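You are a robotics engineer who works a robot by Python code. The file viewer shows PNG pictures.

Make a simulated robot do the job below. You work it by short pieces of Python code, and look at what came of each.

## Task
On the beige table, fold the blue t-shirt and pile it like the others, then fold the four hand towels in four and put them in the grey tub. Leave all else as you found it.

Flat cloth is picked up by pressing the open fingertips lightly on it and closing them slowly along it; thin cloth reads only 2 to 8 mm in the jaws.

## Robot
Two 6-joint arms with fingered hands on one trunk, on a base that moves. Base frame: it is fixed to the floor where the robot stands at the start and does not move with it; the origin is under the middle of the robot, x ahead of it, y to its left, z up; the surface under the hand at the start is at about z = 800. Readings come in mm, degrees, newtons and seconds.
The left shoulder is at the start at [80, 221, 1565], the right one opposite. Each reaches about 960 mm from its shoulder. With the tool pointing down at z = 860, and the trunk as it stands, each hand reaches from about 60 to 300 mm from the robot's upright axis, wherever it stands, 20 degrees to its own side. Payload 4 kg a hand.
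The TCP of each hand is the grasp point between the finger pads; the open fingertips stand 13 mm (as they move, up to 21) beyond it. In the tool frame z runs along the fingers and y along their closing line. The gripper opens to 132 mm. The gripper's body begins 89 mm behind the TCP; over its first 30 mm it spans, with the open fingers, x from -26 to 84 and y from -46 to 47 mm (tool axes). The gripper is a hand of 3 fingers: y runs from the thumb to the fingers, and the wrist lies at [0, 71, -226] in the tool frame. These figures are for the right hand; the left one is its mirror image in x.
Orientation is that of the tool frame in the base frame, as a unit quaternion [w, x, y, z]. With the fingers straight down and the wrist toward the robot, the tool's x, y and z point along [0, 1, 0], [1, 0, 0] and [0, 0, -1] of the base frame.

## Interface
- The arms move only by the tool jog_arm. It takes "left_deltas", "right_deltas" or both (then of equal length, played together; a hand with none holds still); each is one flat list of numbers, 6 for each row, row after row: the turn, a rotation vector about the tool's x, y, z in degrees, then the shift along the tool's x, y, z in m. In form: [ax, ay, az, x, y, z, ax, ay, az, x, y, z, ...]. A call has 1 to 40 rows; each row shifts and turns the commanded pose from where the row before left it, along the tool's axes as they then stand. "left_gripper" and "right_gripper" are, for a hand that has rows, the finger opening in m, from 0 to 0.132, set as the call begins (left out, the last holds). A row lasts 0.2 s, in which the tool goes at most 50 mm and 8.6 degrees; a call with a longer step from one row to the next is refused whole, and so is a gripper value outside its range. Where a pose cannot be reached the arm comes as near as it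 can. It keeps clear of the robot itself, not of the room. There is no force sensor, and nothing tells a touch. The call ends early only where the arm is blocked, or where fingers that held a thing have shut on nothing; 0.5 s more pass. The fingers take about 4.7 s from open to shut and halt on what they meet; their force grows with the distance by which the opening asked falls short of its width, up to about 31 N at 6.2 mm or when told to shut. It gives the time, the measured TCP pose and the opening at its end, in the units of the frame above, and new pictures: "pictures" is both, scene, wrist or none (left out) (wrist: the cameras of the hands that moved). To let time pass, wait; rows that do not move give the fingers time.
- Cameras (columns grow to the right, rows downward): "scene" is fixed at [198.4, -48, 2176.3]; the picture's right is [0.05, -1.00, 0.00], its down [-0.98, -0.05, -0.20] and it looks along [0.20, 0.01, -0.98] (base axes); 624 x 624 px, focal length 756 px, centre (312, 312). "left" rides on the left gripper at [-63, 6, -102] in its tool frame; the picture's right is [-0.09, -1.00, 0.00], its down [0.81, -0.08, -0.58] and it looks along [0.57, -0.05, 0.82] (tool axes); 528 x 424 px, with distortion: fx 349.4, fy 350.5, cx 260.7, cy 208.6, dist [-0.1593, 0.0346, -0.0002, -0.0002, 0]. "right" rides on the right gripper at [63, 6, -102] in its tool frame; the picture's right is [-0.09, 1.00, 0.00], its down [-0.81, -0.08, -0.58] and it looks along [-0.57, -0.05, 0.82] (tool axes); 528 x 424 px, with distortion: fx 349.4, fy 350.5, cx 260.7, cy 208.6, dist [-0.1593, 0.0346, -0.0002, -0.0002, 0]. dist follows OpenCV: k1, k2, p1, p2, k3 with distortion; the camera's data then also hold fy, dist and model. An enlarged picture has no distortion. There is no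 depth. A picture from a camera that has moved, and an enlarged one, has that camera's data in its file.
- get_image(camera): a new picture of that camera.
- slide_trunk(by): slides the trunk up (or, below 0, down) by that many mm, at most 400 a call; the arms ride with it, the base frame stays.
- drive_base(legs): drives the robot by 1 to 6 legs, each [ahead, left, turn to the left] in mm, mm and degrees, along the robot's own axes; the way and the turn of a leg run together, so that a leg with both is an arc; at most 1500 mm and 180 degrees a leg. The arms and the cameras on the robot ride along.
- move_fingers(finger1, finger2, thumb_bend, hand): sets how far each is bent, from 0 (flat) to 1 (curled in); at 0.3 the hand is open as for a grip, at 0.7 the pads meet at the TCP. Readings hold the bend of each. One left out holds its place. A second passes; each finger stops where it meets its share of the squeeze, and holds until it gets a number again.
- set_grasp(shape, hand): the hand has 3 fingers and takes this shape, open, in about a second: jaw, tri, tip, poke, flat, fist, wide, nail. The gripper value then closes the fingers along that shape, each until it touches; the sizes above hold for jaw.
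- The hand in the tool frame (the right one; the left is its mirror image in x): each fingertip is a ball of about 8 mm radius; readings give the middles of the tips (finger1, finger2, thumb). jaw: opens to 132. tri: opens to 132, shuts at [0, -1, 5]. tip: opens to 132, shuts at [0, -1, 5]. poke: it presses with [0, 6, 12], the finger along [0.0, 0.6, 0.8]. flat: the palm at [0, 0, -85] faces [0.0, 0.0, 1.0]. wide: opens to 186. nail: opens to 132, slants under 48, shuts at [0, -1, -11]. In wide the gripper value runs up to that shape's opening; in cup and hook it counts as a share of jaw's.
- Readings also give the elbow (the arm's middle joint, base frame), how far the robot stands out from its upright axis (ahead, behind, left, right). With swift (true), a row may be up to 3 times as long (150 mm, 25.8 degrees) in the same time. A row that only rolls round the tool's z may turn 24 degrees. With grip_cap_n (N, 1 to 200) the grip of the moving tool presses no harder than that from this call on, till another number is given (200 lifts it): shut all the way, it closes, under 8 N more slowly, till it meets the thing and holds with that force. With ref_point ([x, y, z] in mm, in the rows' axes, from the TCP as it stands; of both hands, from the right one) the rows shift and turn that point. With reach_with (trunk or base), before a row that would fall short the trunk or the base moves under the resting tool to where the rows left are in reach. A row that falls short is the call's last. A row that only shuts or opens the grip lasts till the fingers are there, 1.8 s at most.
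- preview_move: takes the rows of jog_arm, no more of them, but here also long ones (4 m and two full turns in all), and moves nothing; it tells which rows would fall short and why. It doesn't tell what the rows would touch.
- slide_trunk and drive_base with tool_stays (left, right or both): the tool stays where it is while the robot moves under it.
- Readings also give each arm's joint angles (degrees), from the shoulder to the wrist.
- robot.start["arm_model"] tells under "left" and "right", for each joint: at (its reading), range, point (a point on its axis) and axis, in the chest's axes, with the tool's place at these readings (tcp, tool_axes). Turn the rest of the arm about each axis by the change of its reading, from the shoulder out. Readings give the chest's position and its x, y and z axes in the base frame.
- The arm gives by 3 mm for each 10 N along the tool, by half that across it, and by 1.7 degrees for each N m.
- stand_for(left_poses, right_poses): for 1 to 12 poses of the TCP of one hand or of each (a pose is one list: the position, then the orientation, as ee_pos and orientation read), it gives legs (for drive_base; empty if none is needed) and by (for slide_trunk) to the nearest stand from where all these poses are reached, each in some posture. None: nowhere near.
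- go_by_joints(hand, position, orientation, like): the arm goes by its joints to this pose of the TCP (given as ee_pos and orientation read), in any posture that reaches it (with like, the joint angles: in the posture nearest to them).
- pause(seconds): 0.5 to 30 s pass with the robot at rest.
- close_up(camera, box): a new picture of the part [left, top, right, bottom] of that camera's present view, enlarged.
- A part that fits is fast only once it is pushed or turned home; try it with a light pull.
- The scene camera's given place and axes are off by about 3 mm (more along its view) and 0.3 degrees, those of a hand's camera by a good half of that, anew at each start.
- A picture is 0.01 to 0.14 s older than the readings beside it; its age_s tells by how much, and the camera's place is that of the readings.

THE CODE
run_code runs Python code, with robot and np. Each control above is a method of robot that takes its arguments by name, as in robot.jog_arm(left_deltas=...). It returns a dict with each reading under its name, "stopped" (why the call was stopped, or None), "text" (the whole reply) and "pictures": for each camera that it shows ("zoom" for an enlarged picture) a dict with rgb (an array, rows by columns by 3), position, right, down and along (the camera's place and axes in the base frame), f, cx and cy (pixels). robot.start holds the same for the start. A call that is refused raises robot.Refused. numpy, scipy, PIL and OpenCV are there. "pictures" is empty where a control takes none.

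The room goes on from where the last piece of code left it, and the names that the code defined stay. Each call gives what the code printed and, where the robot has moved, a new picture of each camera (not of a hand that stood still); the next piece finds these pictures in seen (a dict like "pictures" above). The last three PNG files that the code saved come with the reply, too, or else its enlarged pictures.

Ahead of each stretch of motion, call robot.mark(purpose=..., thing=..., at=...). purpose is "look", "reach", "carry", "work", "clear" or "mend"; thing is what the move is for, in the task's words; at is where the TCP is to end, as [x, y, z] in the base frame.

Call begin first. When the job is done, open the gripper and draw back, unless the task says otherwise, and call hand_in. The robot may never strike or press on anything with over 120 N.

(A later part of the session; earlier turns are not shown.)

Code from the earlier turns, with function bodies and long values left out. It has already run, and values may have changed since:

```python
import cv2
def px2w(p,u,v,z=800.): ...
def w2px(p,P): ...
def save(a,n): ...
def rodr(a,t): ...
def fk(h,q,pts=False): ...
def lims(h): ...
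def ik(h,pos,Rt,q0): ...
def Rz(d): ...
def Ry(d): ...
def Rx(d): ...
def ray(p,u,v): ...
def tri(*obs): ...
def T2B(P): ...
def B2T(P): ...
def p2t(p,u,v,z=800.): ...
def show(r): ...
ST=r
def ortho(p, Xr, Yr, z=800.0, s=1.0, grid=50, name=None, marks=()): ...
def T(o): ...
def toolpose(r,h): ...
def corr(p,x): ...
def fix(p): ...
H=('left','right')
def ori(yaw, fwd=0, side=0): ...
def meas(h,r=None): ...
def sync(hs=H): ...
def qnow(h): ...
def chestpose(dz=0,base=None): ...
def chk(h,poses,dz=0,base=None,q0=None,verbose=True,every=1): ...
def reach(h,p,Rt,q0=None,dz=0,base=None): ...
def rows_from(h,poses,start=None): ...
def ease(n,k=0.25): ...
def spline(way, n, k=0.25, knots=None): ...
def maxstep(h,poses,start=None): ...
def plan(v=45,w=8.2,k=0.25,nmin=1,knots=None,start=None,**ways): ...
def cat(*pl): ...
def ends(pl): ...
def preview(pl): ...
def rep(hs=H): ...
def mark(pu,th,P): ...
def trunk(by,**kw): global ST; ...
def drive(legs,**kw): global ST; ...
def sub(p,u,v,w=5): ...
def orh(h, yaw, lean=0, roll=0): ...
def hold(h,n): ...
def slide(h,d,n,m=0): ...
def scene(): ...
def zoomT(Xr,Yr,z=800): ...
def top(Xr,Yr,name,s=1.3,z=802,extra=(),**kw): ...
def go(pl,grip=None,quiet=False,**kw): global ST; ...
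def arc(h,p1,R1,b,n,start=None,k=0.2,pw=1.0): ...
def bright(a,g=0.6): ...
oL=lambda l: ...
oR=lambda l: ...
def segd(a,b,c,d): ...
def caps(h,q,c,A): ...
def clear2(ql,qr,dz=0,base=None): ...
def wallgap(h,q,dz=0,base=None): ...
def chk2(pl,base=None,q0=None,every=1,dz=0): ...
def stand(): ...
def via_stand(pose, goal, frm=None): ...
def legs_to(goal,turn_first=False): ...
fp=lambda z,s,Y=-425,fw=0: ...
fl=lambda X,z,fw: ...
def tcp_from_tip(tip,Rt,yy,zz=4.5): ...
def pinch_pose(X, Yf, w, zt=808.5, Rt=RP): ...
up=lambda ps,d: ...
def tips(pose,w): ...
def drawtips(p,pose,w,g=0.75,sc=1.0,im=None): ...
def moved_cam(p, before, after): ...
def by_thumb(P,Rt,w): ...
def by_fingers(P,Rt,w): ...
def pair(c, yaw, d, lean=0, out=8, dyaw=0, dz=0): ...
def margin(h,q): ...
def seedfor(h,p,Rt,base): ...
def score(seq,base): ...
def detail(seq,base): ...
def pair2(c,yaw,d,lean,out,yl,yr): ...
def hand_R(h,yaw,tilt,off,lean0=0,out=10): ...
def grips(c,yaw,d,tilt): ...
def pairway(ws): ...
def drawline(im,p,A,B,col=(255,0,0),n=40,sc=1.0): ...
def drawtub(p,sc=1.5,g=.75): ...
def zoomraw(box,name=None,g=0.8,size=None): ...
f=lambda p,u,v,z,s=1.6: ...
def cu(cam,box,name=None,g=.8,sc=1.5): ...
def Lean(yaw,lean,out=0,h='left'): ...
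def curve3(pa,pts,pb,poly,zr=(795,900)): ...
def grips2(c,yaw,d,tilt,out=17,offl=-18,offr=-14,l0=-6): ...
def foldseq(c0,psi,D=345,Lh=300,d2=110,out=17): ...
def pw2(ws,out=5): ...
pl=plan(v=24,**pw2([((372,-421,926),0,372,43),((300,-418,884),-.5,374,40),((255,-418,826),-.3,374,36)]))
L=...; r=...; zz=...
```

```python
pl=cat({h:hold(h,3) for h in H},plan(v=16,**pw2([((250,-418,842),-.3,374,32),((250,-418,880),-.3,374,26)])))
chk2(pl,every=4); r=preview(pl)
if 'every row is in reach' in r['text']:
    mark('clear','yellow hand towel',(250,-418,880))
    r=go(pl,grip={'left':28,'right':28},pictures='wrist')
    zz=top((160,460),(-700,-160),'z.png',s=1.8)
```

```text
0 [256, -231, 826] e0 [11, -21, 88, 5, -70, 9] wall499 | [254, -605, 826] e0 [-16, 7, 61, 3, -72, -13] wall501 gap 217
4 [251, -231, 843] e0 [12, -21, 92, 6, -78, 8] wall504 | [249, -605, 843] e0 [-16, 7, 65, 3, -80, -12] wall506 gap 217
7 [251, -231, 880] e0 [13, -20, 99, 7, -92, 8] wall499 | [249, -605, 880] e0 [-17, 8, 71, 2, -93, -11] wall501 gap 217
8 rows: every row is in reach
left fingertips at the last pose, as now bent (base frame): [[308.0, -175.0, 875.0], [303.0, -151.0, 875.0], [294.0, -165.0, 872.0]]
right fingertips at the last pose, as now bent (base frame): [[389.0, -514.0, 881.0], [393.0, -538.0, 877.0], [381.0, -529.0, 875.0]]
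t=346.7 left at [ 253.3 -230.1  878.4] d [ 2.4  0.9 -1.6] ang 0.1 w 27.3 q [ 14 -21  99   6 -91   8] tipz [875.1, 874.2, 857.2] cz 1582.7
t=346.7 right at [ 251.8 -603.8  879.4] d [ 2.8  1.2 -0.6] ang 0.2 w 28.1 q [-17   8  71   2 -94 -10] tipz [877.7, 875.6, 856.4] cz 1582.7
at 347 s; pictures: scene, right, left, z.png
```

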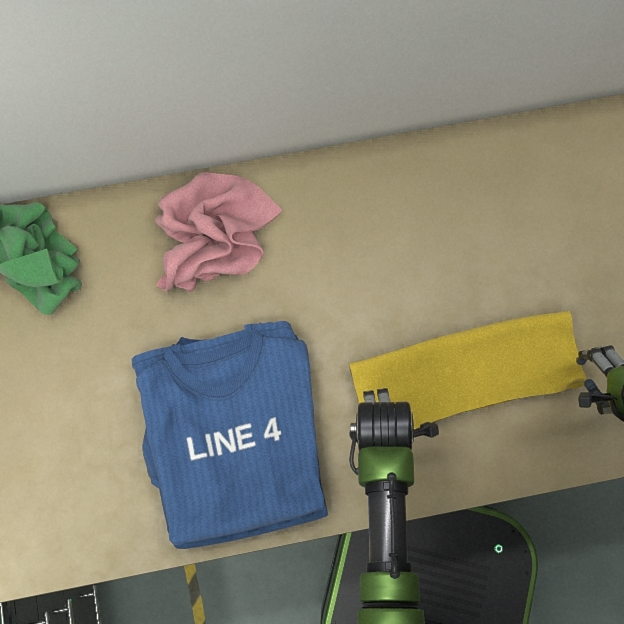

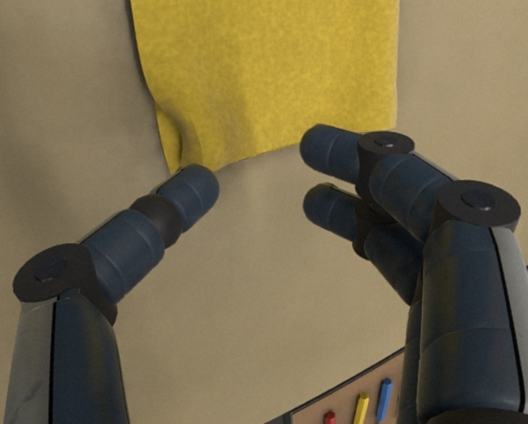

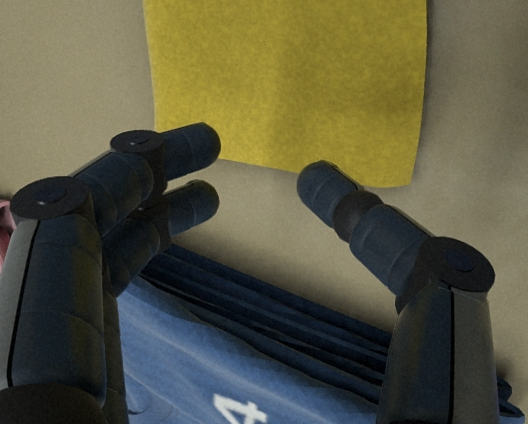

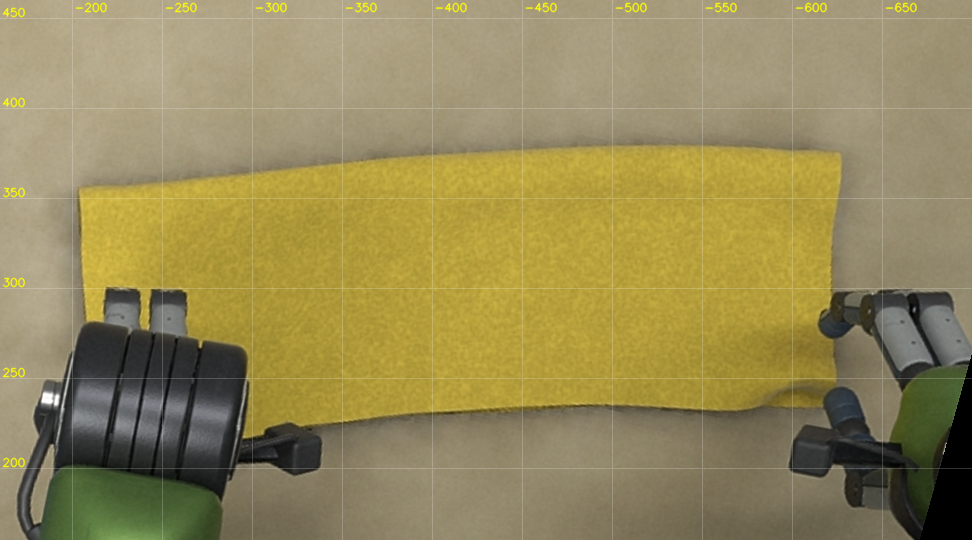

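```python
L=seen['left']; Rr=seen['right']
print([p2t(L,*uv,808).round() for uv in [(412,186),(300,172)]],[p2t(Rr,*uv,808).round() for uv in [(168,176),(396,130)]])
OUT,OF=20,-12
def G2(c,yaw,tilt,d=108): return grips2(c,yaw,d,tilt,OUT,OF,OF,-4)
def way2(ws): 
    G=[G2(*w) for w in ws]; return {h:[g[h] for g in G] for h in H}
cR=np.array([302.5,-414.5,0]); yR=-87
s=stand(); 
for cz in (1480,1500,1520):
    print(cz); detail([G2(cR+[0,0,845],yR,6),G2(cR+[0,0,819],yR,4),G2(cR+[0,0,900],yR,28),G2(cR+[0,0,1000],yR,50),G2(cR+[0,0,1090],yR,62)],(*s[:3],cz))
print(np.round(tips(G2(cR+[0,0,819],yR,4)['left'],55)),np.round(tips(G2(cR+[0,0,819],yR,4)['right'],55)))
```

```text
[array([ 203., -216.,  808.]), array([ 261., -207.,  808.])] [array([ 231., -621.,  808.]), array([ 387., -630.,  808.])]
1480
[356, -412, 845] e0 [-12, 27, 51, -27, -111, -71] elb[157, -287, 1165] | [249, -417, 845] e0 [-40, -2, 91, 32, -58, 96] elb[-171, -556, 1104] |  gap 16
[356, -412, 819] e0 [-13, 31, 39, -27, -105, -67] elb[174, -303, 1181] | [249, -417, 819] e0 [-39, -2, 85, 37, -55, 92] elb[-168, -556, 1104] |  gap 16
[356, -412, 900] e0 [-4, 16, 80, -14, -112, -81] elb[114, -231, 1130] | [249, -417, 900] e0 [-52, 1, 96, 3, -70, 113] elb[-153, -541, 1106] |  gap -15
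[356, -412, 1000] e5 [5, 11, 100, 6, -115, -87] elb[95, -200, 1120] | [249, -417, 1000] e0 [-62, 8, 100, -18, -91, 115] elb[-121, -508, 1115] |  gap -26
[356, -412, 1090] e33 [11, 10, 109, 20, -115, -85] elb[91, -188, 1117] | [249, -417, 1090] e0 [-66, 14, 103, -30, -106, 108] elb[-98, -480, 1126] |  gap -23
1500
[356, -412, 845] e0 [-12, 29, 45, -26, -107, -69] elb[165, -293, 1191] | [249, -417, 845] e0 [-40, -2, 87, 33, -55, 94] elb[-168, -556, 1124] |  gap 16
[356, -412, 819] e0 [-13, 35, 28, -27, -99, -64] elb[190, -316, 1218] | [249, -417, 819] e0 [-39, -1, 81, 38, -52, 89] elb[-163, -555, 1125] |  gap 16
[356, -412, 900] e0 [-4, 16, 77, -13, -108, -81] elb[114, -231, 1150] | [249, -417, 900] e0 [-52, 1, 93, 3, -67, 113] elb[-153, -541, 1126] |  gap -15
[356, -412, 1000] e0 [5, 10, 98, 5, -113, -87] elb[93, -199, 1139] | [249, -417, 1000] e0 [-62, 8, 97, -18, -88, 116] elb[-124, -510, 1134] |  gap -35
[356, -412, 1090] e20 [10, 10, 107, 19, -115, -86] elb[91, -189, 1137] | [249, -417, 1090] e0 [-66, 13, 101, -30, -103, 110] elb[-102, -484, 1143] |  gap -25
1520
[356, -412, 845] e0 [-12, 32, 37, -26, -102, -66] elb[176, -302, 1222] | [249, -417, 845] e0 [-40, -1, 82, 35, -53, 92] elb[-163, -554, 1145] |  gap 16
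[356, -412, 819] e5 [-13, 42, 12, -26, -90, -59] elb[213, -334, 1267] | [249, -417, 819] e0 [-39, 0, 76, 40, -49, 86] elb[-156, -553, 1146] |  gap 14
[356, -412, 900] e0 [-4, 16, 73, -13, -105, -80] elb[116, -232, 1171] | [249, -417, 900] e0 [-52, 2, 89, 3, -64, 112] elb[-151, -541, 1147] |  gap -14
[356, -412, 1000] e0 [5, 10, 95, 5, -110, -87] elb[89, -198, 1158] | [249, -417, 1000] e0 [-62, 7, 94, -18, -85, 117] elb[-126, -512, 1153] |  gap -41
[356, -412, 1090] e7 [10, 10, 106, 18, -115, -87] elb[91, -189, 1157] | [249, -417, 1090] e0 [-66, 12, 98, -29, -100, 111] elb[-106, -488, 1162] |  gap -26
[[ 360. -448.  810.]
 [ 338. -445.  818.]
 [ 361. -375.  815.]] [[ 256. -454.  819.]
 [ 234. -451.  810.]
 [ 256. -381.  815.]]
at 347 s; pictures: none, as the robot has not moved
```

```python
def G3(c,yaw,tilt,roll=0,d=108,out=None):
    o=OUT if out is None else out; M=Rz(yaw); c=np.asarray(c,float)
    return {h:(c+M@[0,(d/2 if h=='left' else -d/2),0],hand_R(h,yaw,tilt,OF,-4,o+(-roll if h=='left' else roll))) for h in H}
b=(*s[:3],1500)
for z in (880,920):
  for yaw in (-87,-75):
    for roll in (0,10):
        print(z,yaw,roll,[(t,*[round(x) for x in score([G3((302,-414,z),yaw,t,roll)],b)[:2]]) for t in (5,12,20,28)])
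print('tub')
for bb in [(-55,88,60),(-20,70,45),(10,65,30)]:
  for cz in (1350,1400,1450):
    print(bb,cz,[tuple(round(x) for x in score([G3(c,0,t)],(*bb,cz))[:2]) for c,t in [((505,630,1060),60),((490,630,1010),55),((410,630,915),40),((342,630,860),24)]])
```

```text
880 -87 0 [(5, 1, 16), (12, 3, 9), (20, 6, -3), (28, 10, -14)]
880 -87 10 [(5, 3, 18), (12, 5, 18), (20, 9, 11), (28, 14, 2)]
880 -75 0 [(5, -13, 24), (12, -5, 18), (20, 2, 16), (28, 7, 16)]
880 -75 10 [(5, -10, 24), (12, 1, 18), (20, 5, 18), (28, 11, 18)]
920 -87 0 [(5, -26, 4), (12, -16, -1), (20, -2, -4), (28, 3, -15)]
920 -87 10 [(5, -16, 4), (12, -3, 6), (20, 3, 8), (28, 7, -1)]
920 -75 0 [(5, -45, 34), (12, -36, 25), (20, -19, 25), (28, 0, 16)]
920 -75 10 [(5, -40, 33), (12, -24, 31), (20, -4, 20), (28, 4, 18)]
tub
(-55, 88, 60) 1350 [(-30, 4), (-37, 4), (-35, 6), (-44, 10)]
(-55, 88, 60) 1400 [(-37, 3), (-46, 5), (-48, 7), (-58, 15)]
(-55, 88, 60) 1450 [(-47, 3), (-58, 7), (-63, 13), (-76, 21)]
(-20, 70, 45) 1350 [(13, 16), (15, 16), (10, 16), (7, 16)]
(-20, 70, 45) 1400 [(20, 16), (23, 16), (19, 16), (-5, 14)]
(-20, 70, 45) 1450 [(24, 16), (7, 16), (-8, 12), (-23, 7)]
(10, 65, 30) 1350 [(-3, 18), (1, 16), (-10, 22), (-23, 8)]
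(10, 65, 30) 1400 [(5, 16), (7, 16), (5, 16), (3, 16)]
(10, 65, 30) 1450 [(12, 16), (14, 16), (14, 16), (12, 16)]
at 347 s; pictures: none, as the robot has not moved
```

```python
def way3(ws): 
    G=[G3(*w) for w in ws]; return {h:[g[h] for g in G] for h in H}
s=stand(); print(s,meas('left')[0],meas('right')[0])
lift=[((302,-414,870),-84,13,5),((303,-420,935),-72,31,6),((310,-435,1015),-60,50,3),((320,-445,1110),-52,64,0)]
for cz in (1470,1495):
    st=G3(cR+[0,0,819],yR,4); pl=plan(v=30,start=st,**way3(lift)); print(cz); chk2(pl,base=(*s[:3],cz),every=2,q0={h:seedfor(h,*st[h],(*s[:3],cz)) for h in H})
hv=G3(cR+[0,0,935],yR,6)
mid={'left':(np.array([322,-300,915.]),hand_R('left',-45,16,-6,-2,12)),'right':(np.array([245,-510,915.]),hand_R('right',-45,16,-6,-2,12))}
plh=plan(**{h:[mid[h],hv[h]] for h in H}); chk2(plh,every=2); r=preview(plh)
```

```text
[-172.08899276 -328.21623752  -25.25       1582.7       ] [ 253.34970647 -230.06185305  878.4       ] [ 251.84051936 -603.81126423  879.4       ]
1470
0 [356, -411, 829] e0 [-12, 27, 51, -27, -110, -70] wall300 | [248, -417, 829] e0 [-40, -3, 90, 33, -57, 94] wall493 gap 16
2 [356, -409, 867] e0 [-10, 19, 72, -25, -115, -72] wall314 | [248, -419, 867] e0 [-44, -4, 97, 23, -60, 98] wall503 gap 17
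3 [355, -407, 886] e6 [-8, 16, 79, -21, -115, -71] wall318 | [249, -422, 886] e0 [-45, -4, 101, 19, -64, 97] wall506 gap 16
4 [355, -405, 902] e11 [-6, 13, 85, -18, -115, -70] wall323 | [249, -426, 902] e0 [-46, -4, 103, 15, -67, 95] wall506 gap 20
5 [355, -404, 917] e13 [-4, 11, 91, -14, -115, -68] wall330 | [250, -431, 917] e0 [-47, -4, 105, 12, -71, 93] wall505 gap 22
6 [354, -403, 934] e14 [-2, 8, 96, -10, -115, -66] wall338 | [252, -437, 934] e0 [-48, -4, 108, 9, -74, 90] wall503 gap 22
7 [355, -404, 953] e14 [0, 6, 102, -6, -115, -64] wall346 | [254, -443, 953] e0 [-49, -4, 110, 5, -77, 87] wall501 gap 22
8 [355, -405, 973] e13 [1, 5, 106, -1, -115, -61] wall355 | [257, -450, 974] e0 [-50, -4, 112, 2, -81, 84] wall498 gap 21
9 [356, -407, 995] e11 [3, 3, 111, 3, -115, -58] wall364 | [260, -457, 996] e0 [-50, -4, 115, -1, -84, 80] wall495 gap 20
10 [357, -408, 1019] e10 [5, 2, 115, 7, -115, -56] wall373 | [264, -463, 1020] e0 [-51, -3, 117, -5, -88, 76] wall491 gap 18
11 [358, -409, 1047] e10 [6, 1, 119, 10, -115, -53] wall382 | [268, -469, 1048] e0 [-51, -3, 120, -8, -90, 73] wall487 gap 18
12 [360, -411, 1075] e12 [7, 1, 123, 13, -115, -51] wall391 | [272, -473, 1076] e0 [-51, -2, 123, -11, -93, 69] wall483 gap 18
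13 [362, -411, 1097] e13 [8, 1, 126, 16, -115, -49] wall393 | [275, -477, 1097] e0 [-52, -1, 124, -13, -95, 66] wall480 gap 18
14 [363, -412, 1110] e13 [8, 1, 127, 17, -115, -48] wall392 | [277, -478, 1110] e0 [-52, 0, 125, -14, -97, 65] wall478 gap 18
1495
0 [356, -411, 829] e0 [-12, 29, 42, -26, -105, -67] wall300 | [248, -417, 829] e0 [-40, -2, 85, 35, -53, 91] wall493 gap 16
2 [356, -409, 867] e0 [-10, 19, 67, -24, -111, -70] wall314 | [248, -419, 867] e0 [-44, -4, 93, 24, -56, 96] wall503 gap 17
4 [355, -405, 902] e0 [-6, 13, 82, -17, -113, -68] wall323 | [249, -426, 902] e0 [-46, -4, 99, 16, -63, 94] wall506 gap 17
6 [354, -403, 934] e0 [-3, 9, 93, -10, -114, -65] wall335 | [252, -437, 934] e0 [-48, -5, 104, 9, -70, 89] wall503 gap 17
8 [355, -405, 973] e0 [1, 5, 103, -2, -114, -61] wall351 | [257, -450, 974] e0 [-50, -5, 109, 2, -77, 84] wall498 gap 17
10 [357, -408, 1019] e0 [4, 2, 112, 7, -114, -56] wall369 | [264, -463, 1020] e0 [-51, -4, 114, -5, -83, 77] wall491 gap 17
12 [360, -411, 1075] e0 [7, 1, 121, 13, -114, -52] wall386 | [272, -473, 1076] e0 [-51, -3, 120, -11, -89, 70] wall483 gap 17
14 [363, -412, 1110] e0 [8, 1, 125, 16, -115, -49] wall392 | [277, -478, 1110] e0 [-52, -2, 123, -14, -92, 66] wall478 gap 16
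0 [256, -234, 882] e0 [13, -19, 98, 6, -94, 5] wall490 | [249, -599, 882] e0 [-17, 8, 72, 3, -94, -8] wall501 gap 211
2 [276, -246, 892] e0 [13, -14, 96, 3, -101, -6] wall452 | [247, -577, 892] e0 [-20, 7, 74, 10, -97, 6] wall500 gap 185
4 [298, -267, 903] e0 [11, -7, 92, -1, -107, -21] wall406 | [246, -548, 903] e0 [-22, 6, 77, 18, -97, 23] wall500 gap 153
6 [317, -291, 912] e0 [8, 0, 85, -6, -111, -34] wall365 | [245, -518, 913] e0 [-25, 6, 79, 26, -94, 40] wall501 gap 124
8 [331, -319, 920] e0 [3, 8, 78, -12, -114, -46] wall332 | [245, -489, 920] e0 [-28, 4, 82, 32, -86, 56] wall496 gap 91
10 [344, -353, 927] e0 [-3, 15, 68, -19, -113, -57] wall310 | [246, -460, 927] e0 [-32, 1, 85, 35, -75, 71] wall491 gap 53
12 [353, -390, 933] e0 [-9, 24, 55, -24, -111, -66] wall298 | [247, -432, 933] e0 [-37, -1, 87, 35, -63, 86] wall490 gap 22
14 [356, -412, 935] e0 [-12, 29, 46, -27, -108, -70] wall297 | [249, -417, 935] e0 [-40, -1, 87, 33, -56, 95] wall491 gap 16
15 rows: every row is in reach
left fingertips at the last pose, as now bent (base frame): [[434.0, -337.0, 933.0], [457.0, -335.0, 926.0], [442.0, -292.0, 929.0]]
right fingertips at the last pose, as now bent (base frame): [[356.0, -366.0, 935.0], [334.0, -368.0, 926.0], [341.0, -321.0, 929.0]]
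at 347 s; pictures: scene
```

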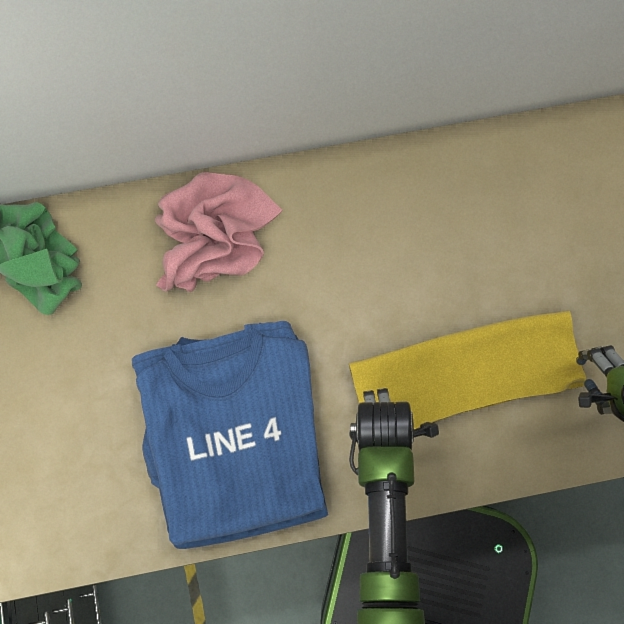

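```python
mark('reach','yellow hand towel',cR+[0,0,819])
go(plh,grip={'left':55,'right':55}); trunk(-83)
L=robot.get_image(camera='left')['pictures']['left']; Rr=robot.get_image(camera='right')['pictures']['right']
g=G3(cR+[0,0,818],yR,4)
save(np.hstack([drawtips(L,g['left'],55,sc=1.4),drawtips(Rr,g['right'],55,sc=1.4)]),'a.png')
zz=top((160,460),(-700,-160),'z.png',s=1.8)
```

```text
t=350.4 left at [ 359.1 -410.1  933.3] d [ 2.7  1.6 -1.7] ang 0.3 w 54.2 q [ -12   28   48  -27 -108  -70] tipz [925.9, 918.4, 920.5] cz 1582.7
t=350.4 right at [ 251.3 -415.2  934.4] d [ 2.7  2.1 -0.6] ang 0.1 w 54.6 q [-41  -1  88  32 -56  95] tipz [926.8, 919.0, 921.4] cz 1582.7
None
t=351.9 left at [ 359.7 -410.9  850.7] d [0. 0. 0.] ang 0.0 w 54.2 q [ -12   28   47  -27 -108  -70] tipz [843.3, 835.8, 837.9] cz 1499.9
t=351.9 right at [ 251.6 -415.3  851.8] d [0. 0. 0.] ang 0.0 w 54.6 q [-41  -1  88  32 -56  95] tipz [844.2, 836.4, 838.8] cz 1499.9
at 352 s; pictures: scene, right, left, a.png, z.png
```

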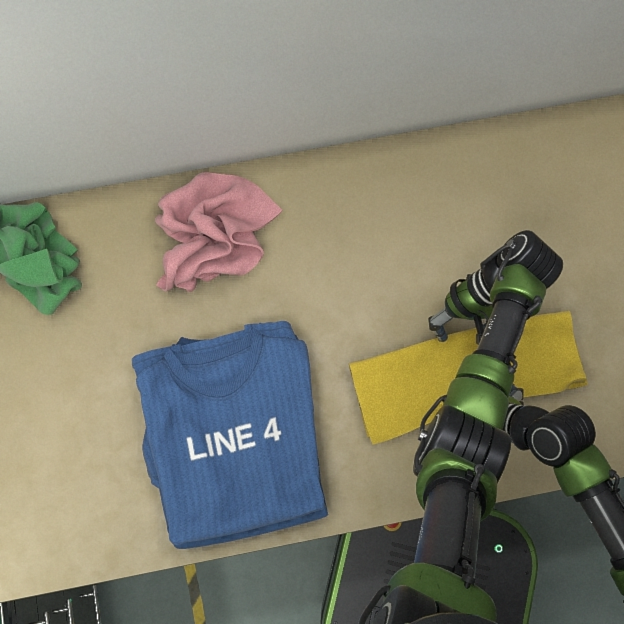

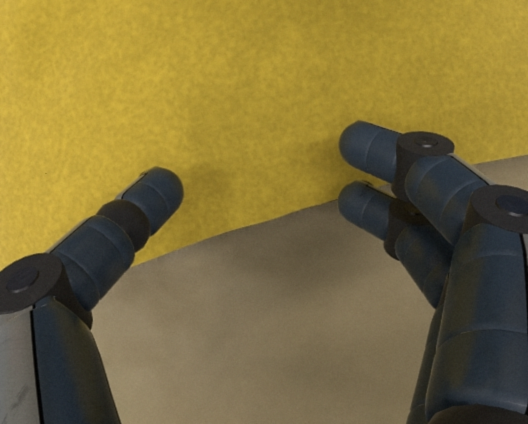

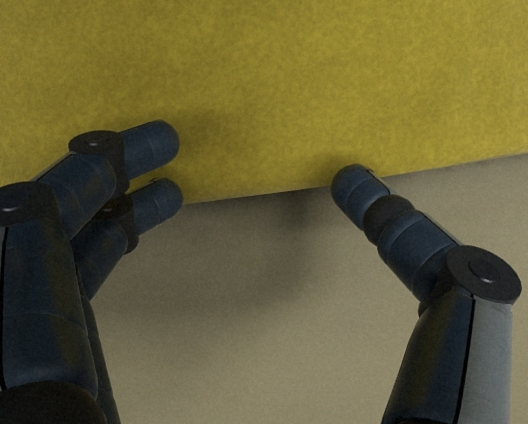

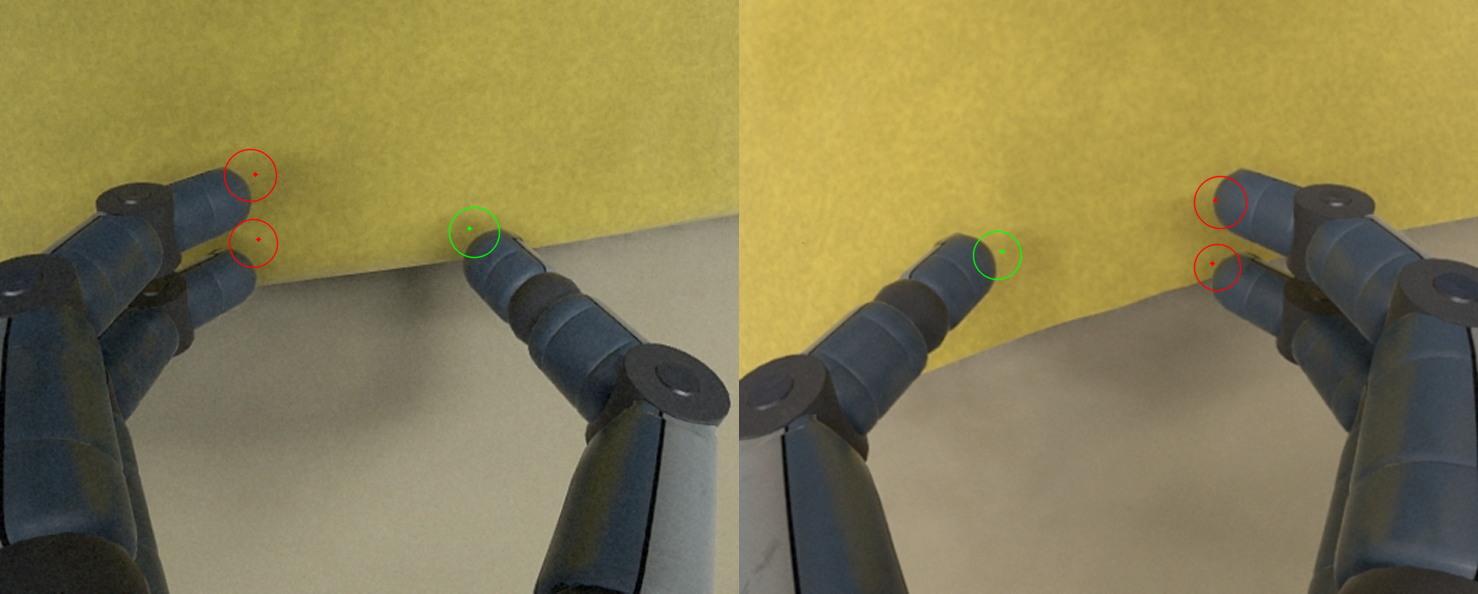

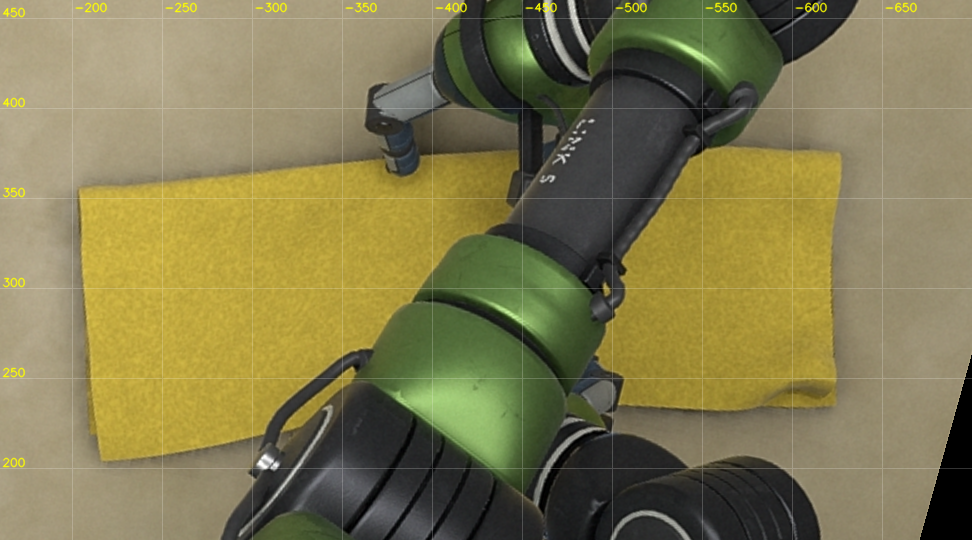

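```python
g=G3((306,-414.5,817.5),yR,6,0,106); print(np.round(tips(g['left'],55)),np.round(tips(g['right'],55)))
pl=plan(v=14,**{h:[g[h]] for h in H}); pl=cat(pl,{h:[g[h]] for h in H}); r=preview(pl)
if 'every row is in reach' in r['text']:
    go(pl); r=go({h:hold(h,11) for h in H},grip={'left':0,'right':0},pictures='wrist'); print(ST['left_bend'],ST['right_bend'])
    zz=top((160,460),(-700,-160),'z.png',s=1.8)
```

```text
[[ 363. -449.  810.]
 [ 341. -445.  818.]
 [ 363. -376.  813.]] [[ 260. -454.  818.]
 [ 238. -451.  810.]
 [ 260. -382.  813.]]
4 rows: every row is in reach
left fingertips at the last pose, as now bent (base frame): [[434.0, -352.0, 818.0], [457.0, -350.0, 810.0], [440.0, -280.0, 813.0]]
right fingertips at the last pose, as now bent (base frame): [[359.0, -380.0, 818.0], [337.0, -382.0, 809.0], [342.0, -309.0, 812.0]]
t=353.2 left at [ 359.4 -412.4  819.7] d [ 0.5 -0.7  2.2] ang 0.5 w 54.6 q [ -12   33   34  -26 -100  -66] tipz [812.3, 804.8, 806.7] cz 1500.1
t=353.2 right at [ 253.1 -417.2  820.7] d [0.  0.1 3.2] ang 0.4 w 55.0 q [-40   0  81  34 -52  92] tipz [813.1, 805.3, 807.7] cz 1500.1
t=358.0 left at [ 359.2 -413.1  818.7] d [ 0.3 -1.3  1.2] ang 0.5 w 7.0 q [ -12   33   34  -26 -100  -66] tipz [809.7, 805.5, 807.6] cz 1499.9
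t=358.0 right at [ 254.8 -417.6  819.9] d [ 1.8 -0.4  2.4] ang 0.5 w 4.7 q [-40   0  81  35 -51  91] tipz [810.8, 806.9, 808.8] cz 1499.9
[0.68, 0.65, 0.72] [0.68, 0.65, 0.7]
at 358 s; pictures: scene, right, left, z.png
```

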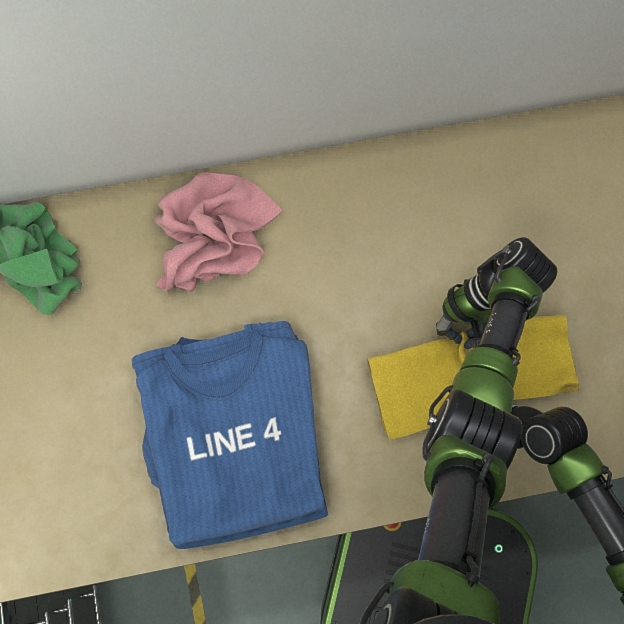

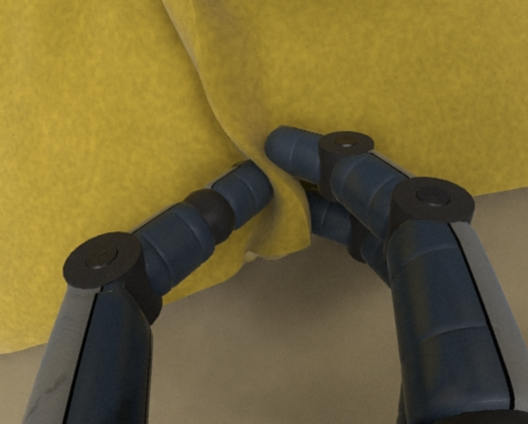

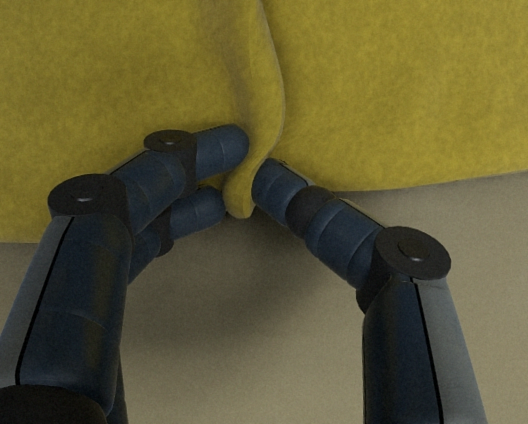

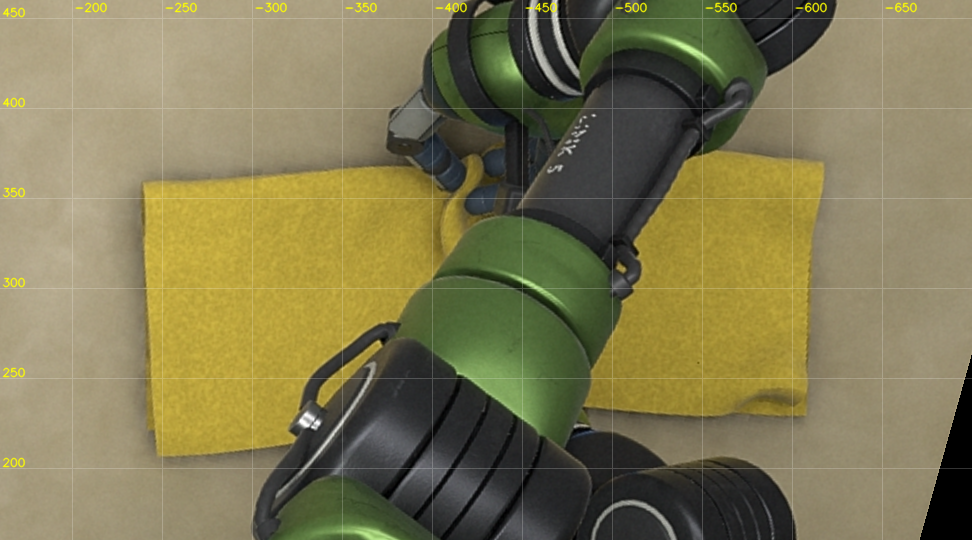

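```python
lift=[((305,-414,870),-84,15,5,106),((305,-420,935),-72,33,7,106),((312,-435,1015),-60,52,4,107),((325,-448,1112),-53,67,1,107)]
pl=plan(v=30,**way3(lift)); chk2(pl,every=3); r=preview(pl)
if 'every row is in reach' in r['text']:
    mark('work','yellow hand towel',(325,-448,1112))
    r=go(pl,pictures='wrist'); print(ST['left_bend'],ST['right_bend'])
    zz=zoomT((200,450),(-600,-300),1000); save(cv2.resize(bright(zz['rgb'],.8),None,fx=1.3,fy=1.3,interpolation=cv2.INTER_CUBIC),'z.png')
```

```text
0 [359, -411, 828] e0 [-11, 30, 41, -25, -102, -67] wall298 | [253, -417, 828] e0 [-41, 0, 82, 32, -52, 92] wall489 gap 14
3 [357, -407, 886] e0 [-7, 16, 75, -20, -110, -70] wall319 | [252, -422, 887] e0 [-46, -3, 94, 17, -59, 96] wall503 gap 15
6 [355, -404, 934] e0 [-2, 8, 93, -9, -111, -65] wall340 | [255, -436, 934] e0 [-49, -4, 102, 7, -68, 89] wall500 gap 16
9 [357, -407, 995] e0 [4, 2, 108, 3, -110, -58] wall366 | [263, -457, 997] e0 [-51, -5, 110, -4, -78, 80] wall492 gap 16
12 [364, -413, 1077] e0 [8, 0, 120, 14, -110, -53] wall389 | [276, -475, 1078] e0 [-52, -3, 118, -14, -86, 70] wall479 gap 16
14 [368, -416, 1112] e0 [9, 0, 124, 18, -110, -50] wall387 | [282, -480, 1112] e0 [-52, -2, 121, -17, -89, 66] wall473 gap 15
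15 rows: every row is in reach
left fingertips at the last pose, as now bent (base frame): [[447.0, -333.0, 1118.0], [468.0, -322.0, 1127.0], [453.0, -318.0, 1106.0]]
right fingertips at the last pose, as now bent (base frame): [[399.0, -397.0, 1123.0], [387.0, -420.0, 1123.0], [388.0, -400.0, 1107.0]]
t=361.8 left at [ 365.9 -416.9 1111. ] d [-1.8 -1.1 -1. ] ang 0.4 w 5.9 q [   8   -1  124   18 -110  -50] tipz [1110.0, 1118.6, 1099.1] cz 1499.8
t=361.8 right at [ 282.7 -479.9 1111.5] d [ 0.5  0.3 -0.5] ang 0.3 w 3.1 q [-52  -3 121 -17 -89  66] tipz [1114.2, 1113.3, 1102.1] cz 1499.8
[0.67, 0.64, 0.73] [0.67, 0.66, 0.7]
at 362 s; pictures: scene, right, left, z.png
```

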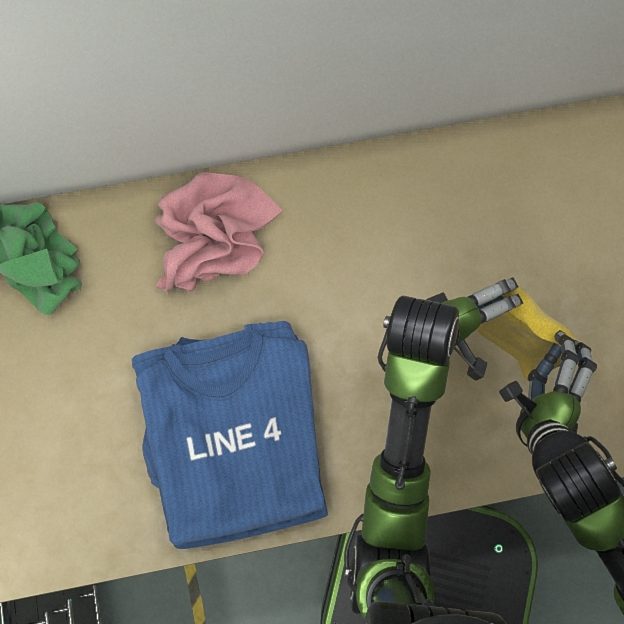

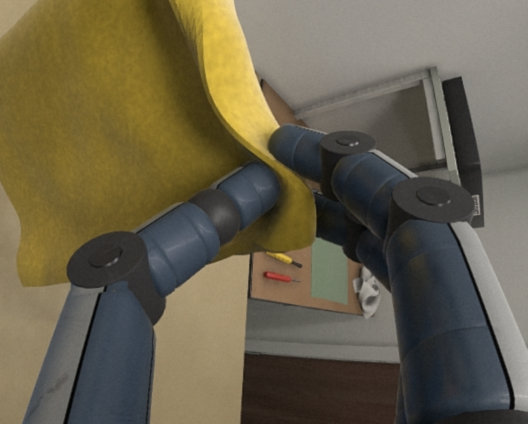

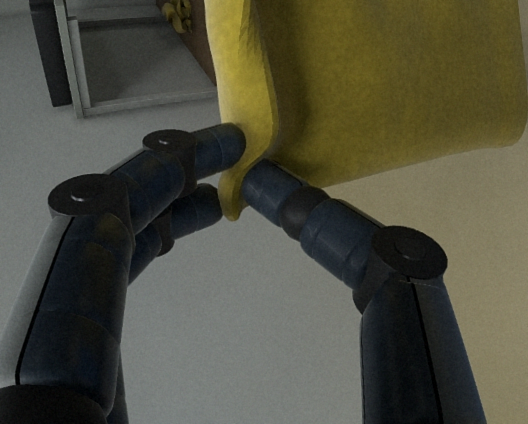

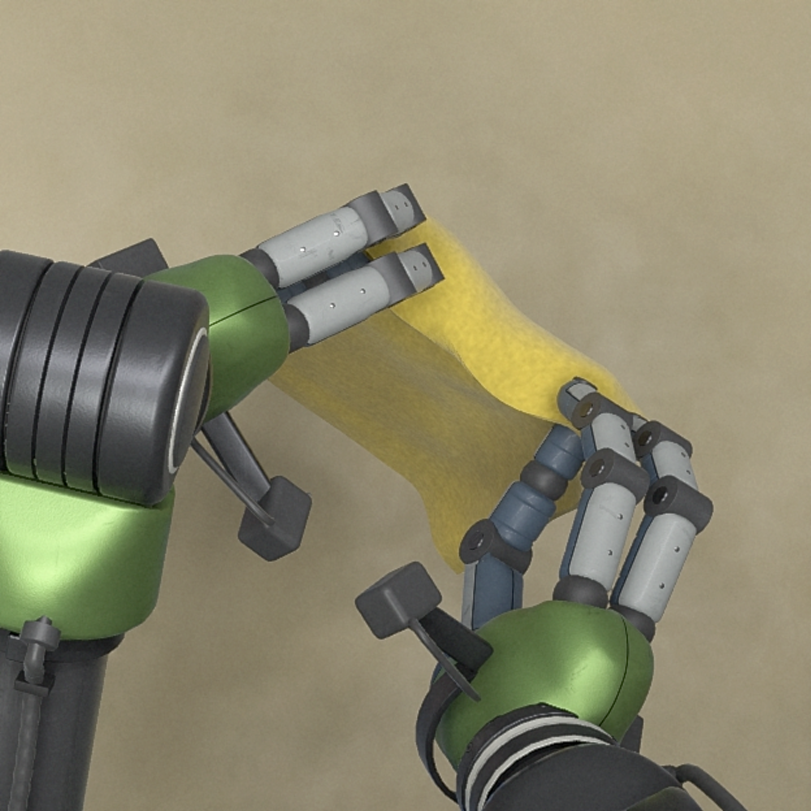

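```python
def simdrive(lg,s=None,n=5):
    s=np.array(stand() if s is None else s,float); rel={h:Rz(-stand()[2])@(meas(h)[0]-[*stand()[:2],0]) for h in H}
    P=np.array([s[0],s[1],0.]); hd=s[2]
    for l in lg:
        v=np.array([l[0],l[1],0]); t=l[2]
        for i in range(1,101):
            P=P+Rz(hd+t*(i-.5)/100)@v/100
            if i%(100//n)==0:
                a=hd+t*i/100; c,sn=np.cos(np.radians(a)),abs(np.sin(np.radians(a)))
                print(P[:2].round(),round(a),[(P+Rz(a)@rel[h]).round()[:2].tolist() for h in H],'col',round(P[0]-47*c+128*sn),'Yext',round(P[1]+100+190*(c+sn)))
        hd+=t
GT2=(8,52,31); lg=legs_to(GT2); simdrive(lg)
lay=[((470,560,1118),1,64,0,107),((505,620,1085),0,61,0,107),((490,622,1020),0,55,0,107),((415,622,925),0,41,0,107),((340,622,858),0,24,0,107)]
for cz in (1440,1460,1500): print(cz,[tuple(round(x) for x in score([G3(*w)],(*GT2,cz))[:2]) for w in lay])
```

```text
[-107. -270.] -14 [[438.0, -252.0], [368.0, -330.0]] col -122 Yext 61
[ -55. -199.] -3 [[476.0, -75.0], [423.0, -165.0]] col -96 Yext 100
[ -18. -120.] 8 [[479.0, 105.0], [445.0, 6.0]] col -45 Yext 196
[  4. -35.] 20 [[447.0, 282.0], [433.0, 179.0]] col 3 Yext 308
[ 8. 52.] 31 [[381.0, 450.0], [387.0, 346.0]] col 34 Yext 413
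1440 [(-3, 16), (9, 15), (13, 15), (12, 15), (12, 15)]
1460 [(2, 15), (11, 15), (16, 15), (16, 15), (17, 15)]
1500 [(7, 15), (17, 15), (22, 15), (24, 15), (-4, 18)]
at 362 s; pictures: none, as the robot has not moved
```

```python
mark('carry','yellow hand towel',(340,622,858))
drive(lg); print(ST['text'][-150:]); s=stand(); print(s,ST['left_bend'],ST['right_bend'])
for cz in (1470,1485,s[3]): print(cz,[tuple(round(x) for x in score([G3(*w)],(*s[:3],cz))[:2]) for w in lay])
L=robot.get_image(camera='left')['pictures']['left']; Rr=robot.get_image(camera='right')['pictures']['right']
save(np.hstack([drawtub(L),drawtub(Rr)]),'hands.png')
```

```text
t 365.1 stopped None
left [ 381.6  448.4 1111.8] w 5.9 q [8.4, -0.7, 0.0, 124.6, 17.8, -110.0, -50.5]
right [ 387.1  344.7 1112.1] w 3.1 q [-52.5, -2.7, 0.0, 121.3, -17.4, -89.1, 66.2]
base [ 8.8 52.8] 44.5 chest z 1499.9
, 290.0, 320.0, 320.0]
chest position: [-2.8, 51.4, 1499.9]
chest axes: [[0.7135, 0.7006, -0.0008], [-0.7006, 0.7135, 0.0015], [0.0016, -0.0005, 1.0]]
[   8.81706024   52.8039719    30.95       1499.9       ] [0.67, 0.64, 0.72] [0.67, 0.66, 0.7]
1470 [(3, 15), (13, 15), (17, 15), (18, 15), (19, 15)]
1485 [(5, 15), (15, 15), (19, 15), (21, 15), (14, 15)]
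1499.9 [(7, 15), (17, 15), (22, 15), (24, 15), (-3, 18)]
at 366 s; pictures: scene, right, left, hands.png
```

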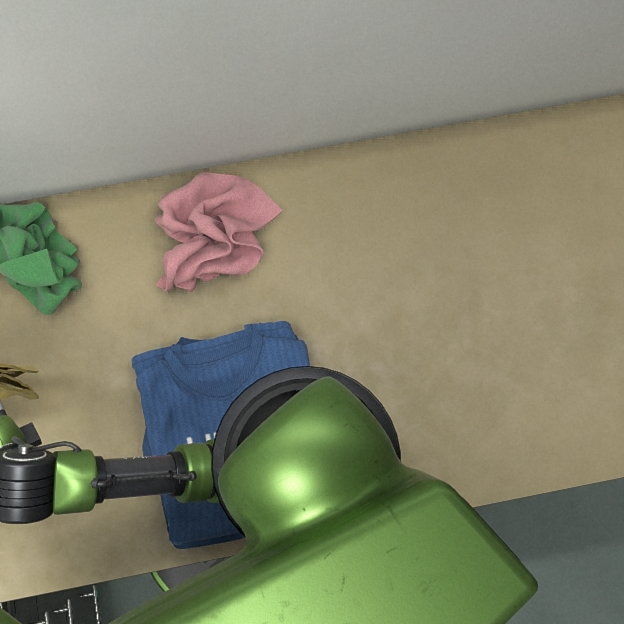

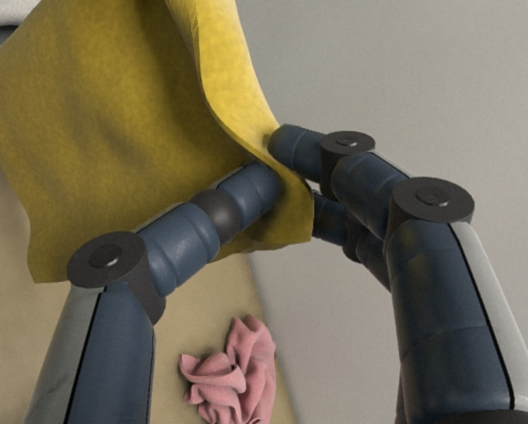

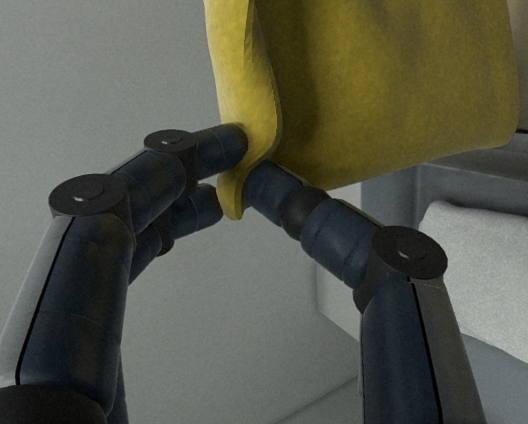

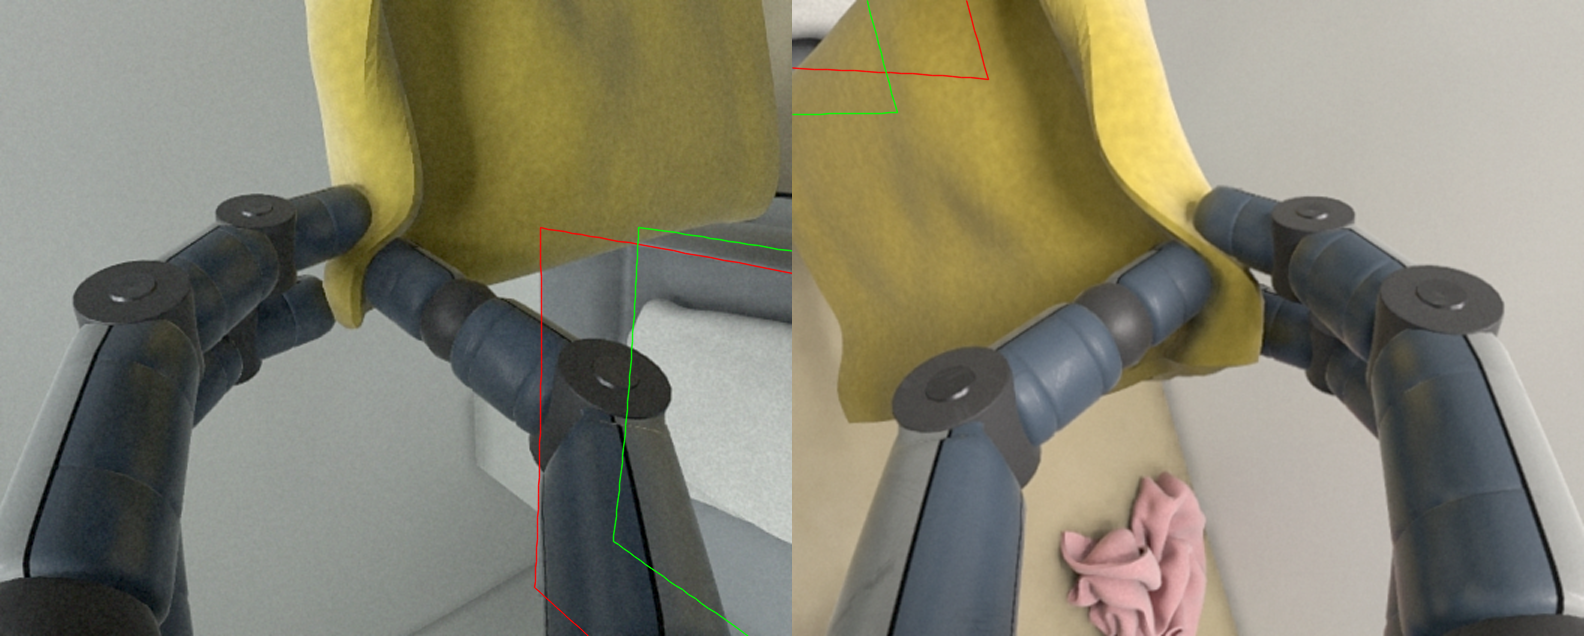

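```python
zz=zoomraw([0,345,70,415],'z.png',size=1.2)
```

```text
at 369 s; pictures: z.png
```

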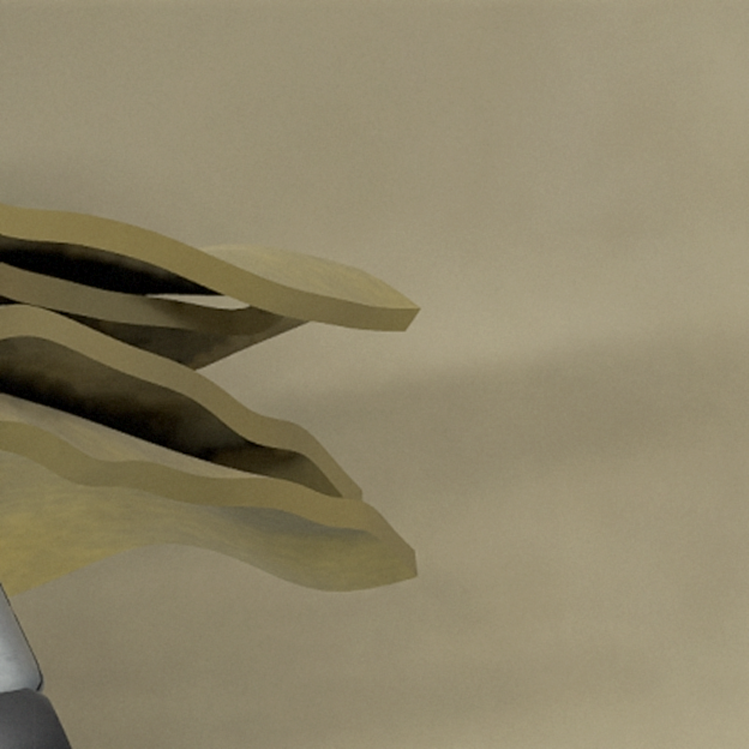

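```python
lay=[((440,520,1122),1,65,0,107),((492,612,1112),0,63,0,107),((503,621,1065),0,59,1,107),((486,621,1015),0,54,2,107),((414,621,925),0,41,3,107),((341,621,859),0,26,4,107)]
pl=plan(v=34,**way3(lay)); chk2(pl,every=3); r=preview(pl)
if 'every row is in reach' in r['text']:
    r=go(pl,pictures='wrist'); print(ST['left_bend'],ST['right_bend'])
    L=r['pictures']['left']; Rr=r['pictures']['right']
    save(np.hstack([drawtub(L),drawtub(Rr)]),'hands.png')
```

```text
0 [385, 457, 1113] e0 [9, 1, 122, 18, -110, -51] wall370 | [391, 354, 1114] e0 [-52, -1, 119, -17, -89, 66] wall364 gap 13
3 [408, 511, 1120] e0 [13, 10, 113, 19, -112, -55] wall347 | [413, 407, 1120] e0 [-50, 9, 110, -16, -89, 65] wall342 gap 13
6 [446, 587, 1122] e0 [16, 23, 96, 18, -110, -61] wall309 | [449, 484, 1122] e0 [-47, 21, 93, -14, -86, 66] wall306 gap 12
9 [490, 663, 1113] e0 [18, 36, 72, 17, -102, -67] wall265 | [491, 557, 1113] e0 [-44, 35, 71, -12, -77, 67] wall264 gap 14
12 [496, 674, 1037] e0 [16, 39, 56, 11, -94, -67] wall259 | [495, 568, 1035] e0 [-42, 36, 57, -5, -66, 66] wall260 gap 15
15 [452, 674, 965] e0 [17, 38, 50, 4, -91, -68] wall303 | [451, 568, 964] e0 [-43, 36, 49, 4, -59, 66] wall304 gap 15
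18 [392, 674, 903] e0 [18, 37, 44, -5, -90, -67] wall363 | [392, 568, 903] e0 [-45, 37, 38, 15, -52, 65] wall363 gap 16
21 [349, 674, 865] e0 [18, 38, 36, -12, -89, -66] wall378 | [348, 568, 865] e0 [-46, 41, 25, 28, -46, 59] wall402 gap 16
22 [341, 674, 859] e0 [19, 38, 34, -13, -89, -66] wall380 | [341, 568, 859] e0 [-47, 43, 20, 31, -44, 56] wall404 gap 16
23 rows: every row is in reach
left fingertips at the last pose, as now bent (base frame): [[185.0, 724.0, 858.0], [193.0, 748.0, 861.0], [171.0, 736.0, 855.0]]
right fingertips at the last pose, as now bent (base frame): [[208.0, 647.0, 862.0], [216.0, 624.0, 858.0], [197.0, 635.0, 855.0]]
t=374.5 left at [341.5 676.4 856.9] d [ 0.5  1.9 -2.1] ang 0.6 w 5.5 q [ 19  36  38 -12 -90 -66] tipz [848.7, 851.6, 845.9] cz 1499.8
t=374.5 right at [340.5 572.6 858.3] d [-0.5  5.1 -0.7] ang 0.5 w 2.3 q [-47  40  27  29 -46  59] tipz [853.7, 850.1, 848.4] cz 1499.8
[0.68, 0.65, 0.72] [0.68, 0.66, 0.7]
at 375 s; pictures: scene, right, left, hands.png
```

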